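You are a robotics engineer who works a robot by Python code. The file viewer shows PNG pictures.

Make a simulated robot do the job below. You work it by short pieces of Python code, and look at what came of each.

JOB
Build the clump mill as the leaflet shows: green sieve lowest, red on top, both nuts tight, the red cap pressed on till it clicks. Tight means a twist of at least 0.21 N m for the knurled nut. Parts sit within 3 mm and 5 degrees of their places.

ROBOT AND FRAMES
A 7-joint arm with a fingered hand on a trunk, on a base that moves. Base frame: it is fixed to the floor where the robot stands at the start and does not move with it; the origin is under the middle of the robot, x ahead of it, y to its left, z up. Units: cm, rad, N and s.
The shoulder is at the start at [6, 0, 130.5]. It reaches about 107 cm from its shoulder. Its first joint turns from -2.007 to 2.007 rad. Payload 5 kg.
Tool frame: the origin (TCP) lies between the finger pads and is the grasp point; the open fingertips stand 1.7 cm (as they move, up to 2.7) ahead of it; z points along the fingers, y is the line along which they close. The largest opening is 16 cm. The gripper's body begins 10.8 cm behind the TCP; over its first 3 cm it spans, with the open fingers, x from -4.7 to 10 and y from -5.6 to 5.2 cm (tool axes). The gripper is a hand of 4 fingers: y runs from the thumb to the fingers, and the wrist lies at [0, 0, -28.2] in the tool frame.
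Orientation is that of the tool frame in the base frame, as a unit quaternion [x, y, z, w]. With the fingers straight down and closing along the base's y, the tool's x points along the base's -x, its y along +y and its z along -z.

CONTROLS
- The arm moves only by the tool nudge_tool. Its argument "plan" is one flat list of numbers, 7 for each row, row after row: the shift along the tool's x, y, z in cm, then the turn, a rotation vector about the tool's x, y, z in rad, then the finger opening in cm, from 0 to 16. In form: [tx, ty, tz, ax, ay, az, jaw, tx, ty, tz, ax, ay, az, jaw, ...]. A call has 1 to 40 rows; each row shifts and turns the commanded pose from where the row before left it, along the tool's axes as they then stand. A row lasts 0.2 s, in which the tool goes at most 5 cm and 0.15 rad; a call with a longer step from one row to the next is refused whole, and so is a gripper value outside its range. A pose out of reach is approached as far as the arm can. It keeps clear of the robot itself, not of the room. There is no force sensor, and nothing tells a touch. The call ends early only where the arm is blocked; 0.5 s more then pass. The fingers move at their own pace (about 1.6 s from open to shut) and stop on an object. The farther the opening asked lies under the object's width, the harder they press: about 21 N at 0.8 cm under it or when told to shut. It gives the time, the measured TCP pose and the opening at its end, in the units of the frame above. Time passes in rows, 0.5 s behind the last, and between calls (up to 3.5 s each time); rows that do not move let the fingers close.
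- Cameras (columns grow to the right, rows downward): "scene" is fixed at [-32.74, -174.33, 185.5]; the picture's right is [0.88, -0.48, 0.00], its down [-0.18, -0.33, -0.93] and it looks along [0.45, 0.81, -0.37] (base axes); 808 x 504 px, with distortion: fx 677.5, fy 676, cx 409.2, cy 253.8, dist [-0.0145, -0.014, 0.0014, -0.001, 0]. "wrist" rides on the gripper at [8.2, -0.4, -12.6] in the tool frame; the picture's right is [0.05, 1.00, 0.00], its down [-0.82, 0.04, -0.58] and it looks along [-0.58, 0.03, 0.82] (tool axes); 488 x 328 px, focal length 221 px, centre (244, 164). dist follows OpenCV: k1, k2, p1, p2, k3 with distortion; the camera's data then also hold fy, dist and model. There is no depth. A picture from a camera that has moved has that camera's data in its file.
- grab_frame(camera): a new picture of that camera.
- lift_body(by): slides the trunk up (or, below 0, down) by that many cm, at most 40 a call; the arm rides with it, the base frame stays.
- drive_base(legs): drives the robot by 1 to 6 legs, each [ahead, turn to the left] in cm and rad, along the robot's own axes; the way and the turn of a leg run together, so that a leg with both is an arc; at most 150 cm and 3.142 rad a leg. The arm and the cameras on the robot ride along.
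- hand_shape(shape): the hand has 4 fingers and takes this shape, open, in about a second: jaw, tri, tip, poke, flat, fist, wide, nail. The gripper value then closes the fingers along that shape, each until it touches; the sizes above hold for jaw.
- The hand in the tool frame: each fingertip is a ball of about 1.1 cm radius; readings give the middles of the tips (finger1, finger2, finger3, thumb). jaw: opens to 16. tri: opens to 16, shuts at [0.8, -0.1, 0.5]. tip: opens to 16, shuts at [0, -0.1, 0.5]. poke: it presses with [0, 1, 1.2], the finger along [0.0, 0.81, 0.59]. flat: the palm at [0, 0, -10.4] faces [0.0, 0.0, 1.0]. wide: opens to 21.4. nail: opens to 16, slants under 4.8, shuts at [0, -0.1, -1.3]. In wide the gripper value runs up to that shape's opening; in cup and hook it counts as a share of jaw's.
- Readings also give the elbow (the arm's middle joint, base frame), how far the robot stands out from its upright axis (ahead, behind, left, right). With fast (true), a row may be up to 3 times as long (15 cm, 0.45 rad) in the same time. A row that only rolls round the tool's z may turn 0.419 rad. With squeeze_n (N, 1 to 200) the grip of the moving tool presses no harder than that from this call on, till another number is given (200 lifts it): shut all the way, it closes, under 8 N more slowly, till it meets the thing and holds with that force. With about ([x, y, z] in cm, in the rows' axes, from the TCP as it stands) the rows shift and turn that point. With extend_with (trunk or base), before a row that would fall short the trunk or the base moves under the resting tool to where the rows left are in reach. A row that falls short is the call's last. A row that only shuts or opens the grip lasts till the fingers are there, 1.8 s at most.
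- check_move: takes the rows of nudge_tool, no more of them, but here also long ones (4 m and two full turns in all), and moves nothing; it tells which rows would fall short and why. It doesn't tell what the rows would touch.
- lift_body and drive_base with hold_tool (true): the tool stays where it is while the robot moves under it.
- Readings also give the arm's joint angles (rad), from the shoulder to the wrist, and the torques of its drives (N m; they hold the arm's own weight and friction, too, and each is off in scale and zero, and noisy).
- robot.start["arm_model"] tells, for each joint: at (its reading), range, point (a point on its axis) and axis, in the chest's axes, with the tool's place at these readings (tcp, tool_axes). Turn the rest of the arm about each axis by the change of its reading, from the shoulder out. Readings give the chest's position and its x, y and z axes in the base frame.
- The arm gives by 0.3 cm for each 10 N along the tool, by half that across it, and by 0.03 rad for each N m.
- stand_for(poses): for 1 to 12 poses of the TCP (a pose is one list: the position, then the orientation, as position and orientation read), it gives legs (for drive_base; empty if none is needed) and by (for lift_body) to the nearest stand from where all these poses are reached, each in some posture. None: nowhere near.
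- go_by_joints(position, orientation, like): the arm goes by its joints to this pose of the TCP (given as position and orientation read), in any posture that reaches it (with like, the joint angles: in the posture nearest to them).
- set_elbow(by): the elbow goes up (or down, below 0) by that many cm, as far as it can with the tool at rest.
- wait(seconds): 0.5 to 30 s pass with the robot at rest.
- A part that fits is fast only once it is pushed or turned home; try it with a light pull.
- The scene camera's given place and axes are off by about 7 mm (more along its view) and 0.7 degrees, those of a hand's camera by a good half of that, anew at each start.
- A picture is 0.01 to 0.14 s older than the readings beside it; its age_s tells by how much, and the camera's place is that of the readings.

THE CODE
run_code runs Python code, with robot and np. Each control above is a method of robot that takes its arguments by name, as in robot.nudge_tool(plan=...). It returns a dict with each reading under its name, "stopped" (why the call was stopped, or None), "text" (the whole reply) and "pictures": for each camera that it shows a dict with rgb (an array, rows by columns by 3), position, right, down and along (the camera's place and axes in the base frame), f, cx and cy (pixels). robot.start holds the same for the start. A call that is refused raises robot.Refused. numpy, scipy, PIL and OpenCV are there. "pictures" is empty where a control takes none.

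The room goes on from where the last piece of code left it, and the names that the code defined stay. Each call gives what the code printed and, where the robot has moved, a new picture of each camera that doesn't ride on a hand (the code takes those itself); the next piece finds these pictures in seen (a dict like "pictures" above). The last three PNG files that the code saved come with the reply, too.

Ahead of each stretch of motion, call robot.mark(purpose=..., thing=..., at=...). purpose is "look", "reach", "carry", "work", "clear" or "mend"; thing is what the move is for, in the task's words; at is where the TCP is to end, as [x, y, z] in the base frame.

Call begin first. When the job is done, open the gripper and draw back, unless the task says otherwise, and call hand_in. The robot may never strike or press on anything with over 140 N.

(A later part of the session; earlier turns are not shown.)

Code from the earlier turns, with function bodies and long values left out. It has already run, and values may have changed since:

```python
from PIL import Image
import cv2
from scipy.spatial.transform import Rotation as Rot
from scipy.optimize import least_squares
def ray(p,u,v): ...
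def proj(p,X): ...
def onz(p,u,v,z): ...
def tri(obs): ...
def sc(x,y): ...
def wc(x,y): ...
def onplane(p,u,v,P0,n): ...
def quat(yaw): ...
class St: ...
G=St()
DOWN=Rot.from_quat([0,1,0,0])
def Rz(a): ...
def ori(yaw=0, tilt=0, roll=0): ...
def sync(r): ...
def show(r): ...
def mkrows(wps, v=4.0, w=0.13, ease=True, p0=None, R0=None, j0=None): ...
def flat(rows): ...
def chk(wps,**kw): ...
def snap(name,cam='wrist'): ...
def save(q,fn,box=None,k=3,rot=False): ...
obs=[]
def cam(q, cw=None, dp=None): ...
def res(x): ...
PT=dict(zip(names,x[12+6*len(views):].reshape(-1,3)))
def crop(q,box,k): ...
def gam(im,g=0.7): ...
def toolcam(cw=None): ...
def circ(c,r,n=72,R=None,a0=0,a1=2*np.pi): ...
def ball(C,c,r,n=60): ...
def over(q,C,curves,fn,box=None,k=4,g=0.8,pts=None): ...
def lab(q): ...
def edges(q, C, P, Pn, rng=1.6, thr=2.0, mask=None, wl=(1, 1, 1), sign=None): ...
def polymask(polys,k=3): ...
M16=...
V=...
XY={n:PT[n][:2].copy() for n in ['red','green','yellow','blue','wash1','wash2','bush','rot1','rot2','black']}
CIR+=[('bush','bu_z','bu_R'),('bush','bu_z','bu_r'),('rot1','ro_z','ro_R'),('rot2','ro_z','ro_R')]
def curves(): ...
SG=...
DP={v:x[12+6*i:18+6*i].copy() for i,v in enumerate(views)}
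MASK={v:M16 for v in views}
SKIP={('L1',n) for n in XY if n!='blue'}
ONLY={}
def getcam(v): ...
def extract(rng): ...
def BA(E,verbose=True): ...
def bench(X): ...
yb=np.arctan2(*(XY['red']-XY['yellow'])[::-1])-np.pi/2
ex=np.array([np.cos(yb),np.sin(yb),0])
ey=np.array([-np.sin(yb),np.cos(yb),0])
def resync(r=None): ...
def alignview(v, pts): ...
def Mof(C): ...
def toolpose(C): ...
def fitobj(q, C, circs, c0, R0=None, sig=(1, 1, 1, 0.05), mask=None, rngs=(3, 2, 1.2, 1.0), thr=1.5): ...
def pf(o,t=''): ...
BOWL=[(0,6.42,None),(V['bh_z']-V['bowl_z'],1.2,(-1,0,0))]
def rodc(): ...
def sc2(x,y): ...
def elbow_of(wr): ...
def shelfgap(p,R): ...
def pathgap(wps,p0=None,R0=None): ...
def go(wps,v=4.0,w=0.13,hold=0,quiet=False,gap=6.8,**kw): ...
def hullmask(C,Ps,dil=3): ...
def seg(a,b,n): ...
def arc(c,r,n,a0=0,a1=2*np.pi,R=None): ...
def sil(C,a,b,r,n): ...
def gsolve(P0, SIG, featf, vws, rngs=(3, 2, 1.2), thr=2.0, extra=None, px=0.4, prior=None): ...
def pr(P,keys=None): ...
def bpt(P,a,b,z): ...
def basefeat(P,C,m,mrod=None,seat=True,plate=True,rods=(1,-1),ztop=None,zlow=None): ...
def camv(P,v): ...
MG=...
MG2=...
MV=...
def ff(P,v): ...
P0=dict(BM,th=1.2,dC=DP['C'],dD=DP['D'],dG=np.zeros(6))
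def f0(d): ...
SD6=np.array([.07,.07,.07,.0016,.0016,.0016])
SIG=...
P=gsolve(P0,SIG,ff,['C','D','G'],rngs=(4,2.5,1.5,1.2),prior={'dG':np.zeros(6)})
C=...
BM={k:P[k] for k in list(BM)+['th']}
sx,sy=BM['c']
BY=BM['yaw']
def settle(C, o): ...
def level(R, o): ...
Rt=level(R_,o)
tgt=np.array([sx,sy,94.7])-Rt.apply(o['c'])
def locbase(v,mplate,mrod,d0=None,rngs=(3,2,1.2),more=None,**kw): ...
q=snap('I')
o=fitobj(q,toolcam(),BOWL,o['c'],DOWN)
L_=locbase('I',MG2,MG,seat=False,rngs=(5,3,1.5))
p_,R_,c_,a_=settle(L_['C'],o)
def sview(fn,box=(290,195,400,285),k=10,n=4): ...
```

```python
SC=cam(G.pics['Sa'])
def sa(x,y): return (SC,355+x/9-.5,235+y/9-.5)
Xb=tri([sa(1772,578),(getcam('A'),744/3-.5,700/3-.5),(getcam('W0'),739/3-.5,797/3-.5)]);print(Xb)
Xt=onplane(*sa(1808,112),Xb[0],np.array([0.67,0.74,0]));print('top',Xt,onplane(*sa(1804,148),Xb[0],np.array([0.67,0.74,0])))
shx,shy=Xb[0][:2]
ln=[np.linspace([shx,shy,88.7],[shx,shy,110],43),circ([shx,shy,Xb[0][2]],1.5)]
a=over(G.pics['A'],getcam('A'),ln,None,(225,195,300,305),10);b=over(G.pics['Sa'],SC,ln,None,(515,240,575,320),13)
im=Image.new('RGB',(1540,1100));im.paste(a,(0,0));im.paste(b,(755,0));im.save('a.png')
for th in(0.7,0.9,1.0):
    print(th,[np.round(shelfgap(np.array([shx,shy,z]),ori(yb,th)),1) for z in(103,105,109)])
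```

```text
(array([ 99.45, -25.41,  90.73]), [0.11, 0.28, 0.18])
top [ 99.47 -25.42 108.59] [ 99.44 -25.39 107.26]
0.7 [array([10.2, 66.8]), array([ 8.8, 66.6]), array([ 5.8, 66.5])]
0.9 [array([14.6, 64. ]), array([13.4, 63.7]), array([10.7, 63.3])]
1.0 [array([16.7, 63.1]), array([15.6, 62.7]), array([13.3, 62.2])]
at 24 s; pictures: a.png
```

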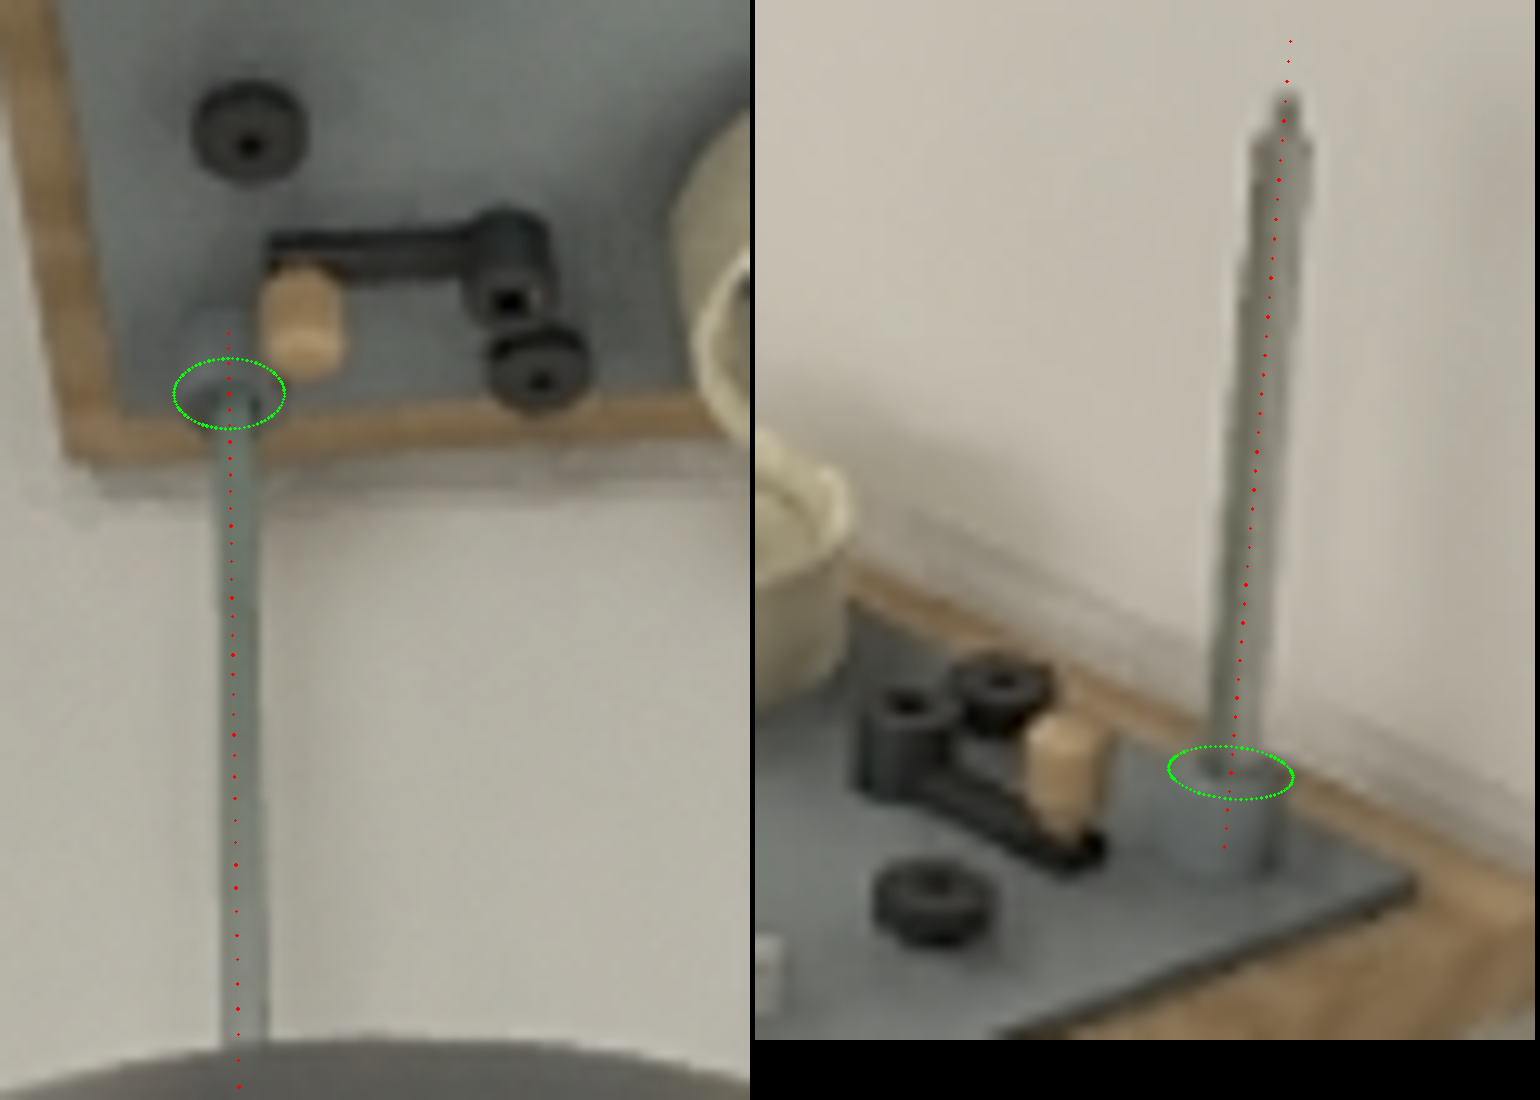

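```python
G.p,G.R=p_,R_
robot.mark(purpose='clear',thing='blue bowl',at=[sx,sy,111])
go([(None,None,14.6)],quiet=True)
go([([G.p[0],G.p[1],96],None,15,2),([G.p[0],G.p[1],108],None,None),([sx+0.5,sy-3,112],ori(1.1),None)])
q=snap('J')
def stackfeat(P,C,z,m=None,R=6.42,off=(0,0)):
    c=np.array([P['c'][0]+off[0],P['c'][1]+off[1],z]);return [(*arc(c,R,70),None,m)]
C=cam(q);mb=hullmask(C,[np.concatenate([circ([sx,sy,z],6.45) for z in(89.3,93.3)])],1)
L_=locbase('J',M16|mb,MASK['E'],seat=False)
ob=fitobj(q,L_['C'],BOWL,[sx,sy,93.25],mask=MASK['E']);pf(ob,'bowl');print(ob['c']-[sx,sy,0])
over(q,L_['C'],L_['curves']+ob['curves'],'a.png',k=3)
robot.mark(purpose='reach',thing='shaft',at=[99.4,-25.5,101.5])
r=robot.hand_shape(shape='tip');print(r['text']);G.last=r;G.jaw=16
q=snap('J2');save(q,'b.png');sview('s.png',(280,130,400,260),9)
```

```text
t 27.6 pos [55.57, 41.74, 112.02] err [-0.13 -0.13  0.02] rerr [-0.003, 0.001, -0.009] grip 14.93 stopped None
  q [-0.707, 0.494, 0.206, 1.787, -0.403, 1.021, -1.958] tau [0.89, -25.96, 0.73, -9.39, -0.11, 0.33, 0.15] elbow [36.91, 14.73, 162.62] chest [14.88, 0.04, 130.35]
loc n 185 rms 0.15 d [0.027, 0.01, -0.019, 0.002, -0.001, -0.0] sd [0.015, 0.01, 0.021, 0.001, 0.001, 0.001]
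bowl c [55.216, 44.758, 93.518] axis [0.024, 0.006, 1.0] n 104 rms 0.18 sd [0.014, 0.016, 0.055, 0.008, 0.009]
[ 0.02 -0.11 93.52]
time: 28.5
position: [55.57, 41.7, 112.03]
orientation: [-0.52, 0.854, -0.001, 0.0]
grip_width: 15.96
shape: tip
fingertips: [[3.07, 11.99, -1.22], [0.0, 9.17, 0.57], [-3.05, 12.09, -1.11], [-0.01, -9.29, 0.36]]
joint angles: [-0.707, 0.496, 0.206, 1.785, -0.403, 1.021, -1.96]
joint torques: [1.81, -25.81, 1.65, -8.98, 0.06, 0.18, 0.03]
elbow: [36.91, 14.73, 162.62]
trunk travel left (down, up): [-91.3, 7.7]
robot x, y, heading: [14.78, 0.12, 0.005]
stands out: [51.1, 30.2, 51.4, 34.5]
chest position: [14.94, 0.16, 130.4]
chest axes: [[1.0, 0.0045, -0.0001], [-0.0045, 1.0, -0.0002], [0.0001, 0.0002, 1.0]]
at 29 s; pictures: scene, a.png, b.png, s.png
```

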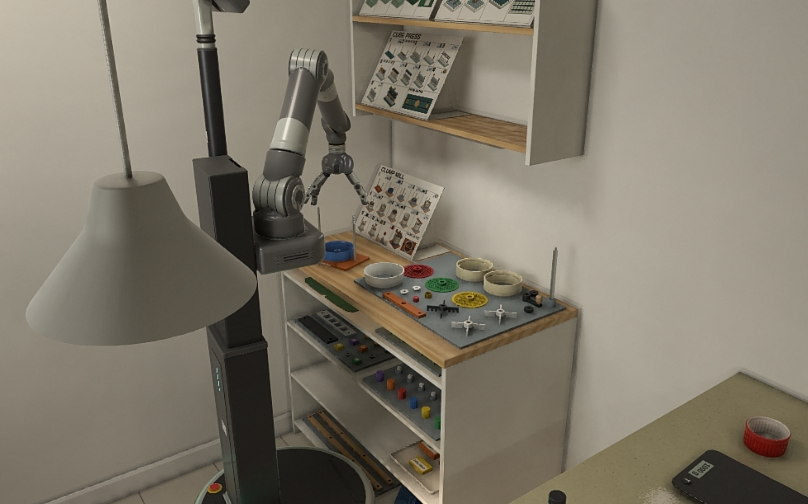

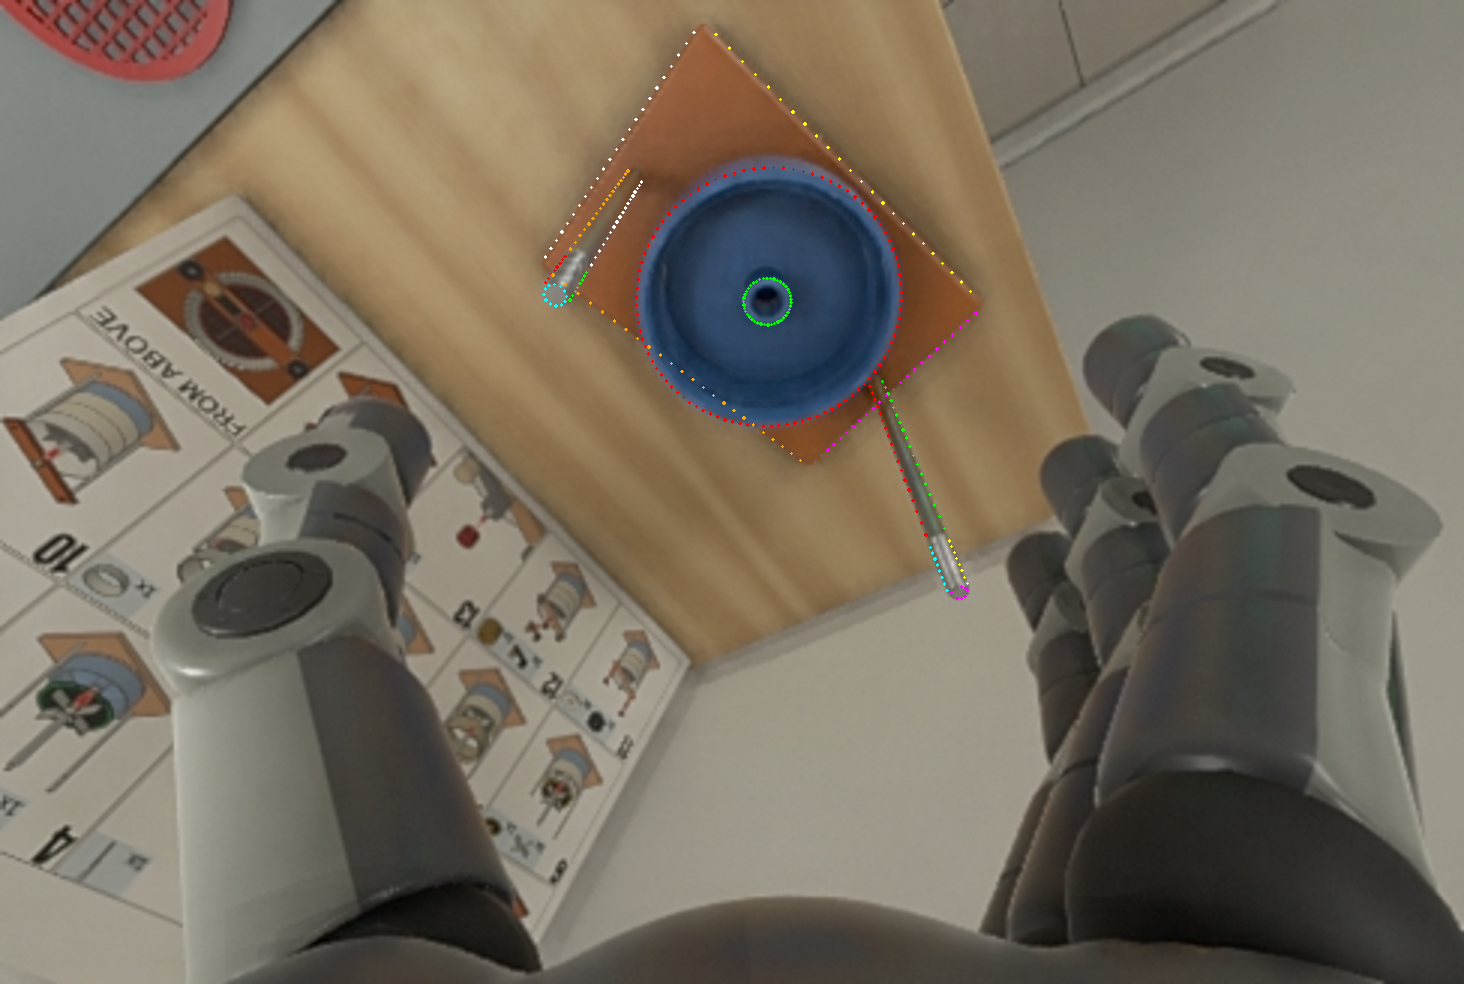

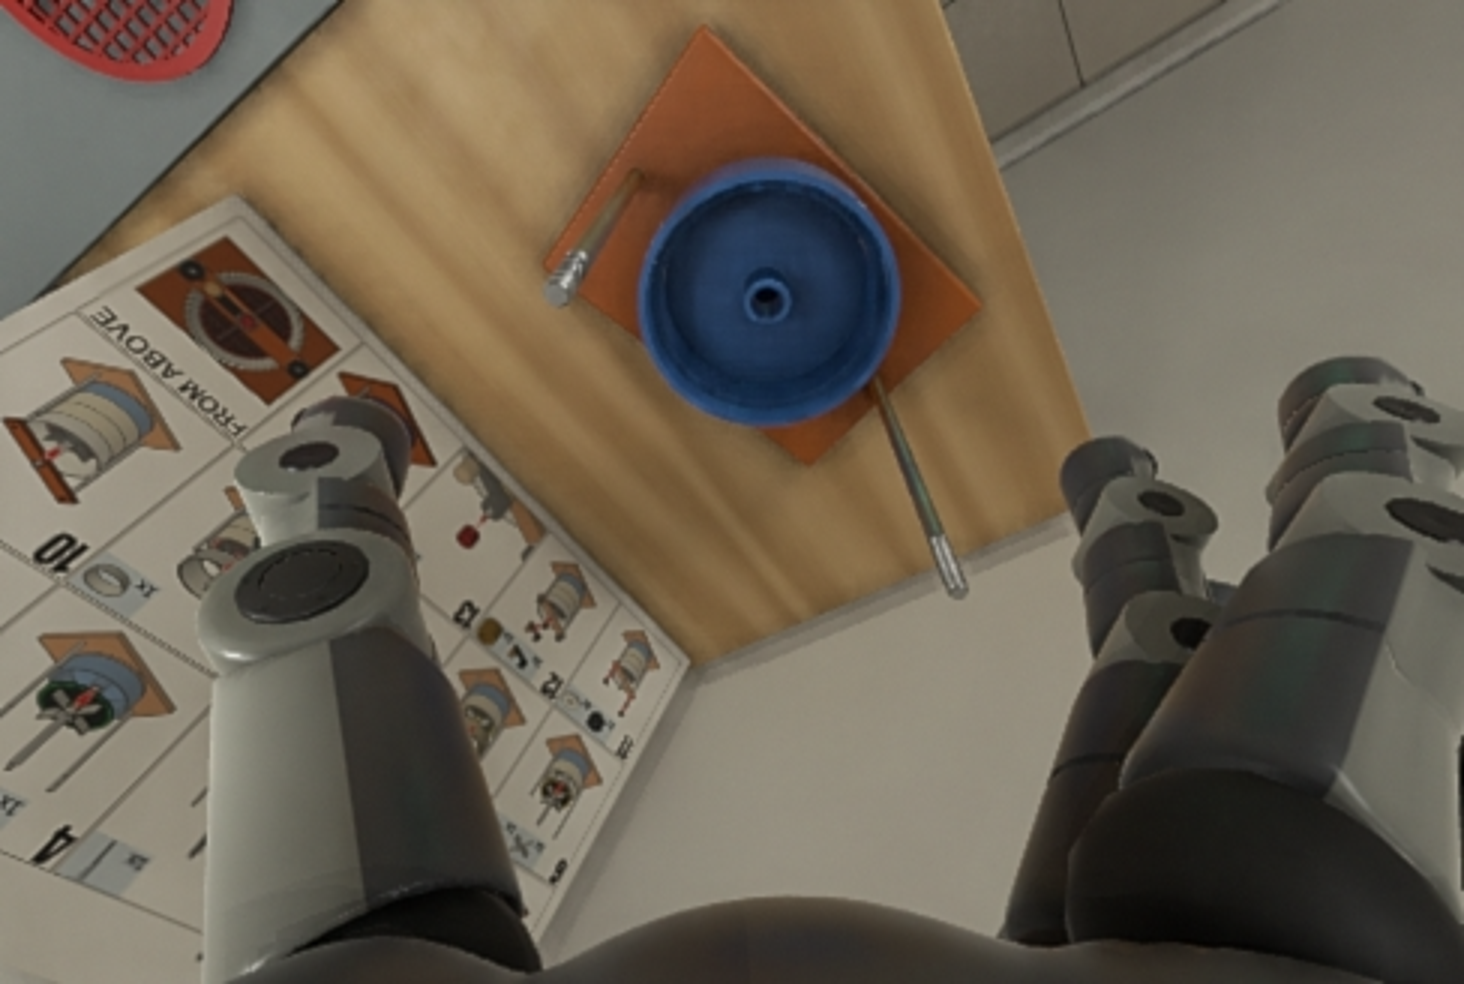

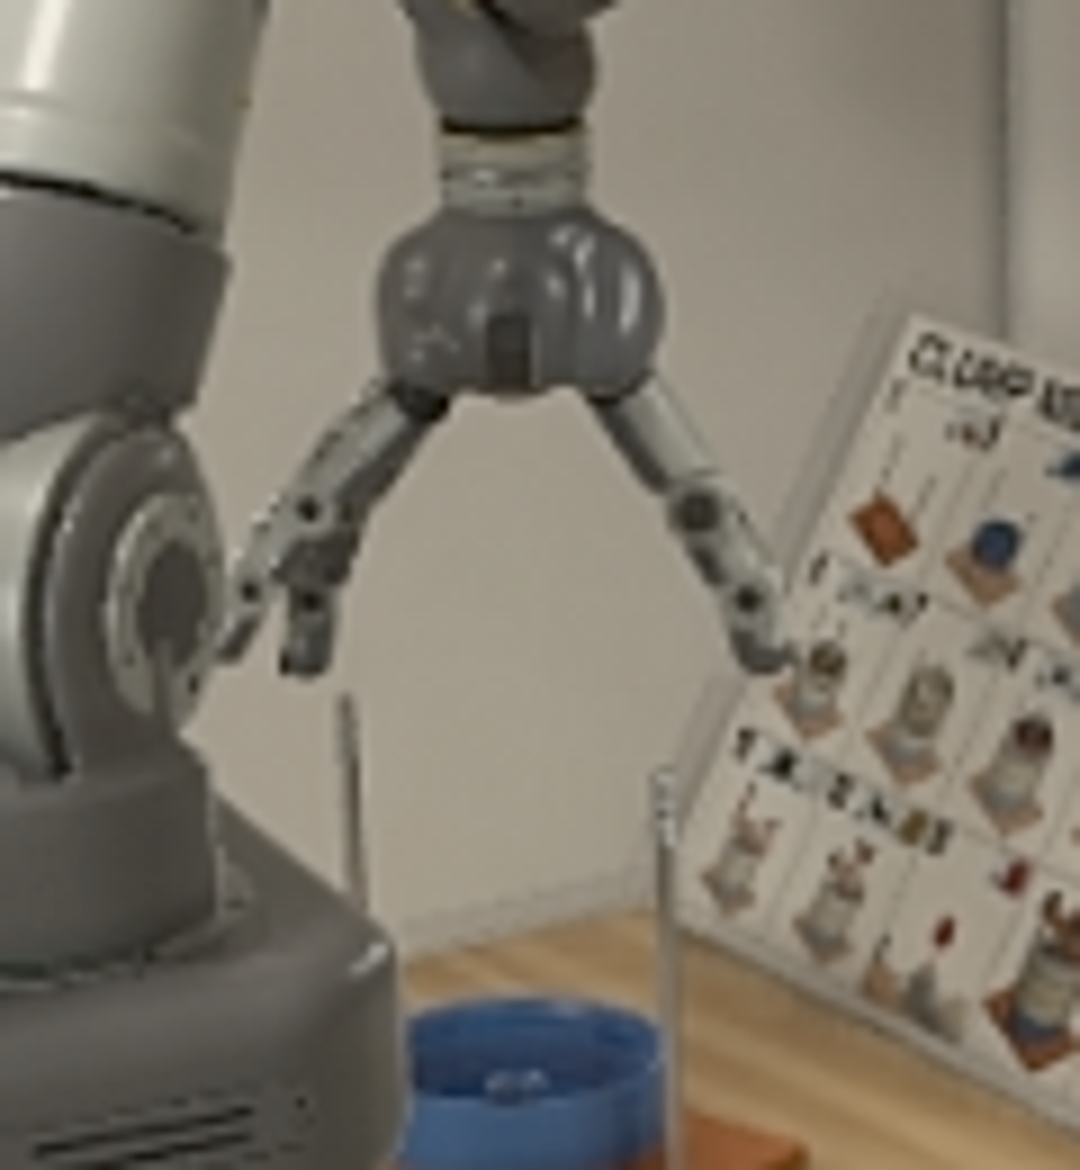

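```python
sync(G.last)
TS=0.62
Rs=ori(yb,TS);sh=np.array([shx,shy-0.05,101.3])
wps=[([60,26,112],ori(0.85,0.15),12),([72,-8,106],ori(0.35,0.5),8),(sh-ex*12+[0,0,1],Rs,5.5),(sh-ex*5,None,5,2.5)]
print(pathgap(wps+[(sh,None,None),(sh+[0,0,3.2],None,None),(sh-ex*15+[0,0,5],None,None)]))
chk(wps+[(sh,None,None)])
```

```text
(array([17.7, 17.8, 17.9, 17.9, 18. , 18.1, 18.2, 18.3, 18.4, 18.5, 18.7, 18.9, 19.1, 19.3, 19.5, 19.7, 19.9, 20.1, 20.4, 20.6, 20.9, 21.1, 21.4, 21.7, 22. ,
       22.3, 22.6, 22.9, 22.4, 22. , 21.5, 21.1, 20.7, 20.3, 19.5, 18.6, 17.9, 17.2, 16.7, 16.2, 15.8, 14.3, 13. , 11.9, 11.1, 10.4,  9.8,  8.7,  7.4,  8. ,
        8.7,  9.6, 10.6, 11.8, 13. , 14.4, 15.9]), np.float64(68.39632758650733))
every row is in reach
fingertips at the last pose, as now bent (base frame): [[95.0, -13.9, 100.7], [98.8, -16.3, 101.0], [99.9, -13.2, 104.2], [101.0, -34.6, 101.2]]
at 29 s; pictures: scene
```

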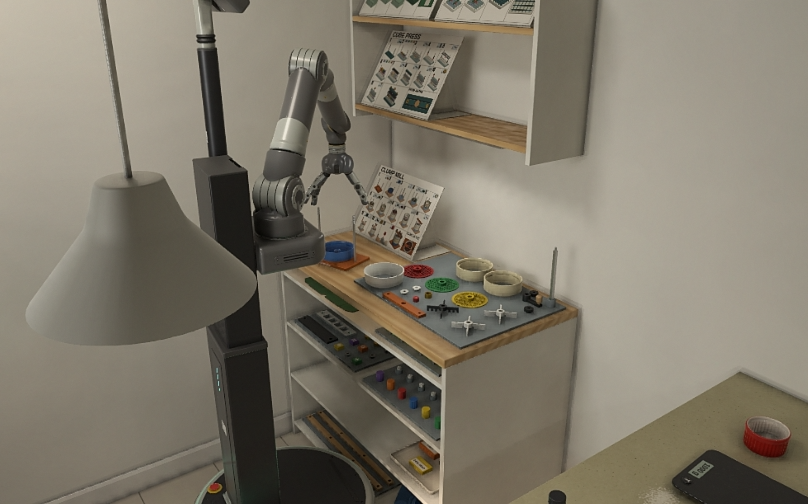

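```python
go(wps[:3],v=4.5)
q=snap('K');print(G.last['fingertips'])
over(q,cam(q),[np.linspace([shx,shy,88.7],[shx,shy,108.6],41),circ([shx,shy,90.73],1.5)]+curves(),'a.png',k=4)
```

```text
t 33.0 pos [88.01, -26.98, 102.36] err [ 0.46 -0.03  0.06] rerr [0.004, -0.001, 0.001] grip 5.27 stopped None
  q [0.885, 0.895, 0.492, 1.646, 0.164, 0.232, -2.611] tau [0.48, -30.83, 6.62, -7.61, 0.39, -0.51, 0.2] elbow [42.77, -23.64, 151.65] chest [14.92, 0.16, 130.4]
[[2.95, 12.25, -1.31], [0.04, 3.53, 0.59], [-3.05, 12.25, -1.42], [-0.03, -4.14, 0.43]]
at 33 s; pictures: scene, a.png
```

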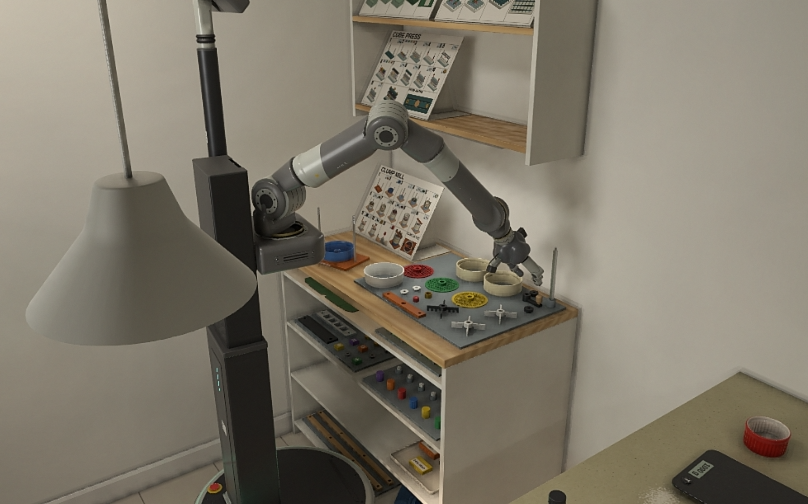

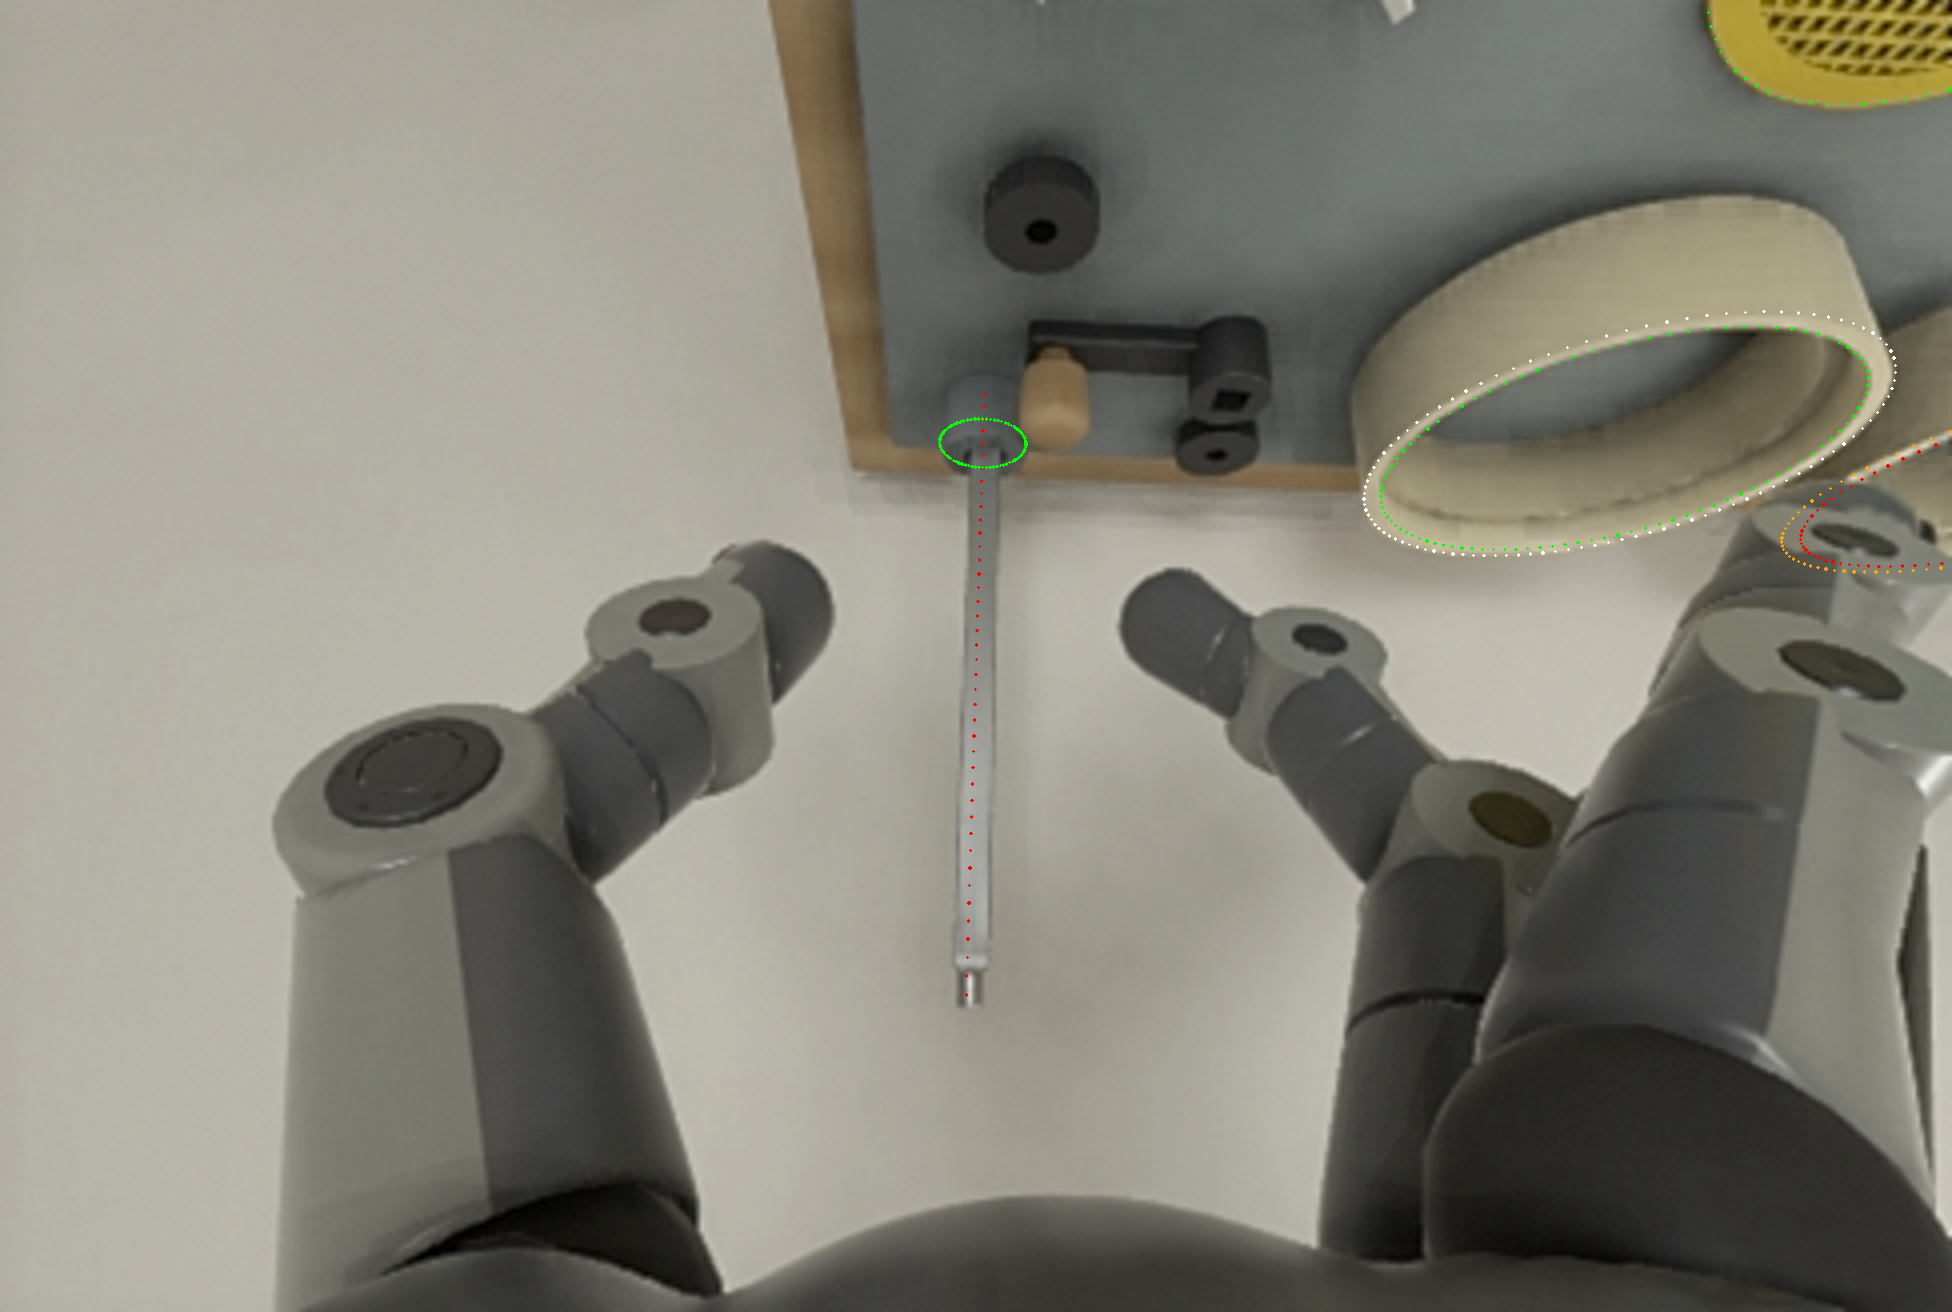

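```python
import inspect
DP['K']=np.zeros(6);MASK['K']=polymask([[(270,1312),(270,820),(400,700),(590,600),(760,535),(840,600),(770,780),(600,890),(740,1312)],[(1310,1312),(1360,880),(1115,640),(1170,560),(1390,640),(1600,760),(1750,500),(1860,475),(1952,500),(1952,1312)]],4);ONLY['K']={'ring2','yellow'}
for nm,(a,b) in dict(nut1=(1041,231),nut2=(1216,455),crank=(1232,399)).items(): obs.append(('K',nm,a/4-.5,b/4-.5))
# scene picture as a view of its own
class VD(dict): pass
def extract(rng):
    E=[]
    for v in list(DP)+['Sa']:
        C=getcam(v);q=G.pics[v]
        for n,z,r_ in CIR:
            if (v,n) in SKIP or (v in ONLY and n not in ONLY[v]): continue
            if v=='Sa' and r_ not in('sv_R','R','hop_R','hop_Ri'): continue
            c=np.array([*XY[n],V[z]]);dep=(c-C['position'])@C['along']
            if dep<5: continue
            rp=V[r_]/dep*C['f']
            if rp<2.2: continue
            N=int(np.clip(rp*2.2,8,70));a=np.linspace(0,2*np.pi,N,endpoint=False);U=np.stack([np.cos(a),np.sin(a),0*a],1)
            P=c+V[r_]*U;Pn=c+V[r_]*np.stack([np.cos(a+.01),np.sin(a+.01),0*a],1)
            uv=proj(C,P);t=proj(C,Pn)-uv;nn=np.stack([t[:,1],-t[:,0]],1)
            sg=SG.get((n,r_),SG.get(r_))
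            out=np.sign(np.median(np.sum(nn*(uv-uv.mean(0)),1)))
            e_,n_,ok=edges(q,C,P,Pn,rng=rng,mask=MASK.get(v),sign=None if sg is None else np.array(sg)*out,thr=2.5)
            if v=='Sa' and r_ in('sv_R','R'): ok&=(U@np.array([.6,.8,0]))>-0.2
            if ok.sum()>=5: E.append(('S0' if v=='Sa' else v,n,z,r_,U[ok],e_[ok],n_[ok]))
    return E
for rng in(1.8,1.2): BA(extract(rng),rng==1.2)
def prism(C,b,u,yaw,hw,s0,s1,n):
    # two silhouette edges of a square bar through b along u
    u=np.array(u,float)/np.linalg.norm(u);R=Rot.align_vectors([u],[[0,0,1]])[0]
    cs_=[R.apply([hw*2**.5*np.cos(yaw+np.pi/4+k*np.pi/2),hw*2**.5*np.sin(yaw+np.pi/4+k*np.pi/2),0]) for k in range(4)]
    w=b-C['position'];w=w-u*(w@u);L=np.linalg.norm(w);w/=L;sd=np.cross(u,w)
    an=[(c@sd)/(L+c@w) for c in cs_]
    return [seg(b+cs_[i]+u*s0,b+cs_[i]+u*s1,n) for i in(np.argmin(an),np.argmax(an))]
def ff(P,v):
    C=getcam(v);b=np.array([*P['xy'],101.]);u=[*P['lean'],1]
    return C,[(a,b_,None,MASK.get(v)) for a,b_ in prism(C,b,u,P['yaw'],P['hw'],-8.5,5.8,30)]
P=gsolve(dict(xy=[shx,shy-.05],lean=[0,0],yaw=yb,hw=0.5),dict(xy=0.5,lean=0.02,yaw=0.1,hw=0.05),ff,['K','A','Sa'],rngs=(2,1.5,1.2));pr(P);print(P['_sd'])
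C=getcam('K')
for nm,uv in dict(top=(970,1006),shoulder=(972,968),holder=(984,450)).items(): print(nm,onplane(C,uv[0]/4-.5,uv[1]/4-.5,np.array([*P['xy'],0])-ex*{'top':0.,'shoulder':0.4,'holder':0}[nm],ex))
over(q,C,[f[0] for f in ff(P,'K')[1]],'a.png',(215,70,335,260),7,pts=P['_pts']['K'])
```

```text
rms 0.515164415168443 cw [-0.1553, -0.1973, -0.6978, 0.0025, -0.0002, -0.0007] sd [0.064, 0.0623, 0.0819, 0.0011, 0.0009, 0.001]
{'sv_z': 89.14, 'sv_R': 5.86, 'hub_z': 90.2, 'hub_R': 1.41, 'hub_r': 0.73, 'bowl_z': 92.79, 'R': 6.42, 'Ri': 5.94, 'ring_z': 93.01, 'bh_z': 91.42, 'bh_R': 1.2, 'hop_z': 93.13, 'hop_R': 7.02, 'hop_Ri': 6.58, 'wa_z': 89.89, 'wa_R': 1.38, 'wa_r': 0.43, 'bu_z': 90.29, 'bu_R': 1.2, 'bu_r': 0.72, 'seat_z': 89.97, 'seat_R': 6.39, 'seat_r': 6.01, 'ro_z': 90.85, 'ro_R': 1.3}
{'red': [75.14, 18.98], 'green': [76.86, 4.74], 'yellow': [78.77, -9.63], 'blue': [89.35, 21.02], 'wash1': [62.26, 4.59], 'wash2': [67.22, 5.24], 'bush': [68.07, -1.2], 'rot1': [67.77, -25.7], 'rot2': [80.63, -24.01], 'black': [66.83, -12.46], 'ring1': [91.22, 6.64], 'ring2': [93.09, -7.74], 'hop': [60.93, 17.03], 'seat': [55.17, 44.81]}
{'barC': [57.87, -3.05, 89.73], 'barL': [56.81, 5.61, 89.62], 'barR': [59.02, -11.56, 89.74], 'bc1': [53.13, 33.07, 89.3], 'bc2': [44.64, 50.74, 89.03], 'bc3': [57.02, 56.71, 89.24], 'bc4': [65.6, 38.83, 89.03], 'cap': [63.04, -1.86, 89.93], 'corner': [52.74, -36.77, 87.42], 'cornerL': [39.25, 68.0, 87.83], 'crank': [95.06, -18.27, 90.89], 'knob': [95.49, -23.89, 92.36], 'matc': [59.92, -33.89, 88.32], 'nut1': [90.57, -25.46, 90.01], 'nut2': [99.2, -16.89, 90.06], 'rodLb': [51.45, 52.5, 89.69], 'rodLt': [51.46, 52.52, 107.26], 'rodRb': [58.91, 37.05, 89.37], 'rodRt': [58.89, 37.08, 107.26]}
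{'W0': [0.111, 0.024, 0.044, 0.001, 0.001, 0.0], 'A': [-0.05, 0.039, 0.019, 0.0, 0.001, 0.001], 'B': [-0.001, -0.116, -0.061, -0.0, 0.0, -0.0], 'C': [0.074, 0.097, 0.0, -0.0, -0.0, 0.001], 'D': [-0.042, -0.042, 0.071, -0.001, 0.001, -0.001], 'L1': [0.01, 0.035, 0.012, 0.0, -0.001, 0.001], 'E': [-0.026, -0.093, -0.114, 0.001, -0.001, -0.001], 'K': [-0.009, 0.007, -0.013, 0.0, -0.002, 0.0]}
n 173 rms 0.28 {'xy': [99.634, -25.245], 'lean': [-0.0, -0.001], 'yaw': 0.1816, 'hw': 0.493}
{'xy': array([0.03, 0.01]), 'lean': array([0.01, 0.  ]), 'yaw': 0.025614846268628904, 'hw': 0.009921970356699266}
top [ 99.63 -25.25 108.93]
shoulder [ 99.24 -25.29 107.92]
holder [ 99.64 -25.32  90.86]
at 33 s; pictures: a.png
```

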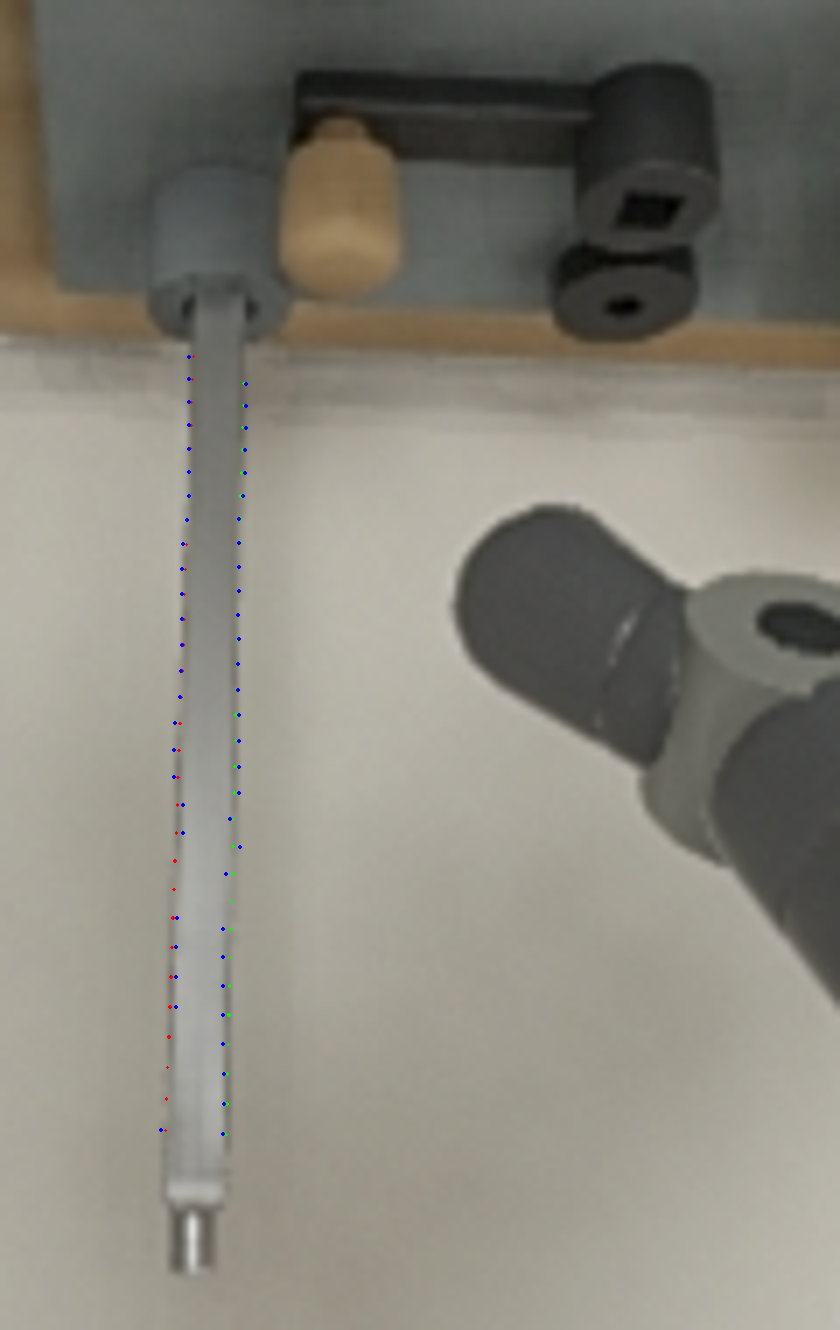

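```python
SHP=np.array([*P['xy'],101.0]);PIN=np.array([0,-0.15,0.5])
G.p,G.R=toolpose(getcam('K'))
tg=SHP-Rs.apply(PIN)
go([(tg-ex*3+[0,0,0.2],Rs,4,3),(tg,None,3.5,1.2)])
q=snap('M');print(G.last['fingertips']);p_,R_=toolpose(cam(q));print('pinch at',p_+R_.apply(PIN)-SHP)
over(q,cam(q),[np.linspace([*SHP[:2],88.7],[*SHP[:2],108.9],41),circ([*SHP[:2],90.86],1.3)],'a.png',k=3)
```

```text
t 34.7 pos [99.19, -25.11, 101.57] err [-0.14  0.02  0.16] rerr [-0.004, 0.003, 0.005] grip 3.4 stopped None
  q [0.602, 1.061, 0.325, 1.236, 0.087, 0.417, -2.477] tau [1.01, -36.54, 5.38, -8.88, 0.38, -0.55, 0.12] elbow [50.94, -18.57, 145.92] chest [14.93, 0.11, 130.4]
[[2.95, 12.25, -1.31], [0.02, 2.83, 0.56], [-2.99, 12.34, -1.45], [-0.09, -3.02, 0.37]]
pinch at [-0.09  0.06  0.09]
at 35 s; pictures: scene, a.png
```

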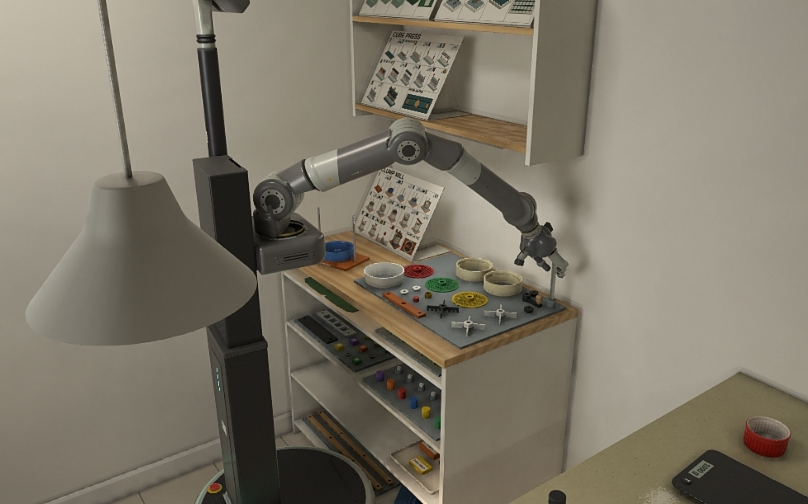

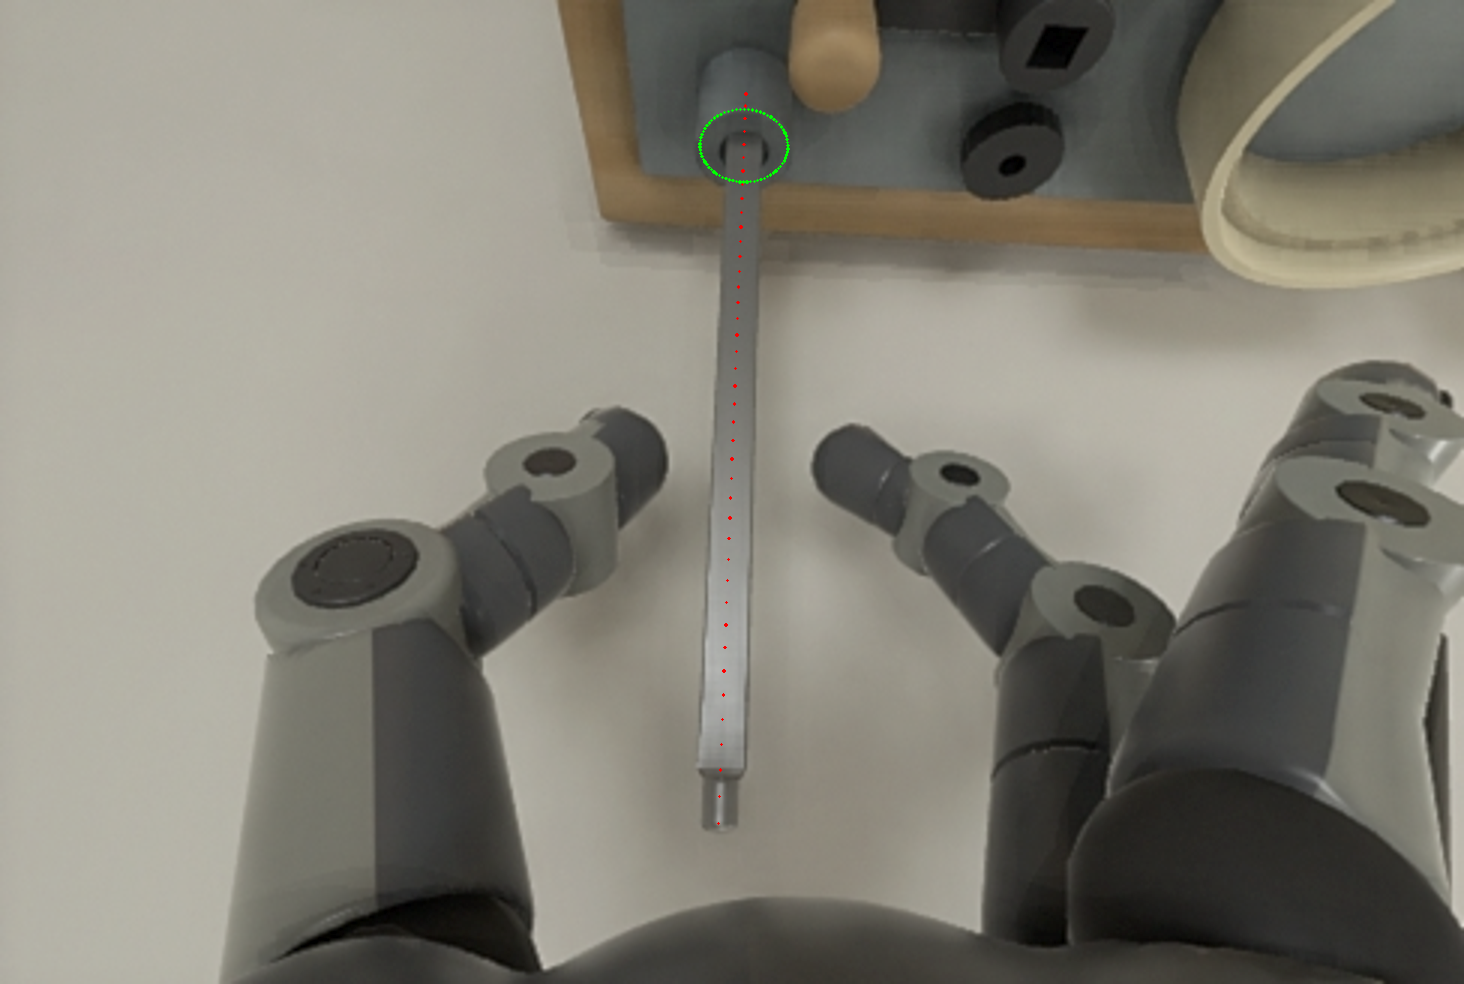

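```python
G.p,G.R=p_,R_
go([(G.p+ex*0.1-ey*0.1,None,2.0)],quiet=True,squeeze_n=14)
r=go([(None,None,0)],hold=1);print(r['fingertips'])
q=snap('N0')
robot.mark(purpose='carry',thing='shaft',at=[sx,sy,102])
r=go([(G.p+[0,0,3.0],None,None,0.8)]);print(r['fingertips'])
q=snap('N');save(q,'a.png');save(G.pics['N0'],'b.png');sview('s.png',(500,220,590,320),11)
```

```text
t 36.7 pos [99.33, -25.24, 101.35] err [-0.02 -0.08 -0.14] rerr [-0.001, -0.0, -0.003] grip 0.69 stopped None
  q [0.602, 1.065, 0.325, 1.23, 0.086, 0.417, -2.478] tau [0.79, -36.46, 4.97, -9.69, 0.48, -0.57, 0.21] elbow [50.88, -19.07, 145.93] chest [14.94, 0.12, 130.4]
[[3.0, 11.36, -0.58], [0.03, 1.26, 0.61], [-3.04, 11.46, -0.73], [-0.02, -1.53, 0.37]]
t 37.9 pos [99.38, -25.2, 104.41] err [ 0.03 -0.04 -0.08] rerr [-0.002, -0.001, -0.001] grip 0.68 stopped None
  q [0.6, 1.012, 0.319, 1.241, 0.072, 0.459, -2.466] tau [1.11, -37.2, 4.6, -10.57, 0.51, -0.51, 0.08] elbow [50.44, -18.48, 147.55] chest [14.94, 0.13, 130.4]
[[3.04, 9.85, 0.36], [0.03, 1.26, 0.61], [-2.98, 9.86, 0.34], [-0.02, -1.53, 0.37]]
at 38 s; pictures: scene, a.png, b.png, s.png
```

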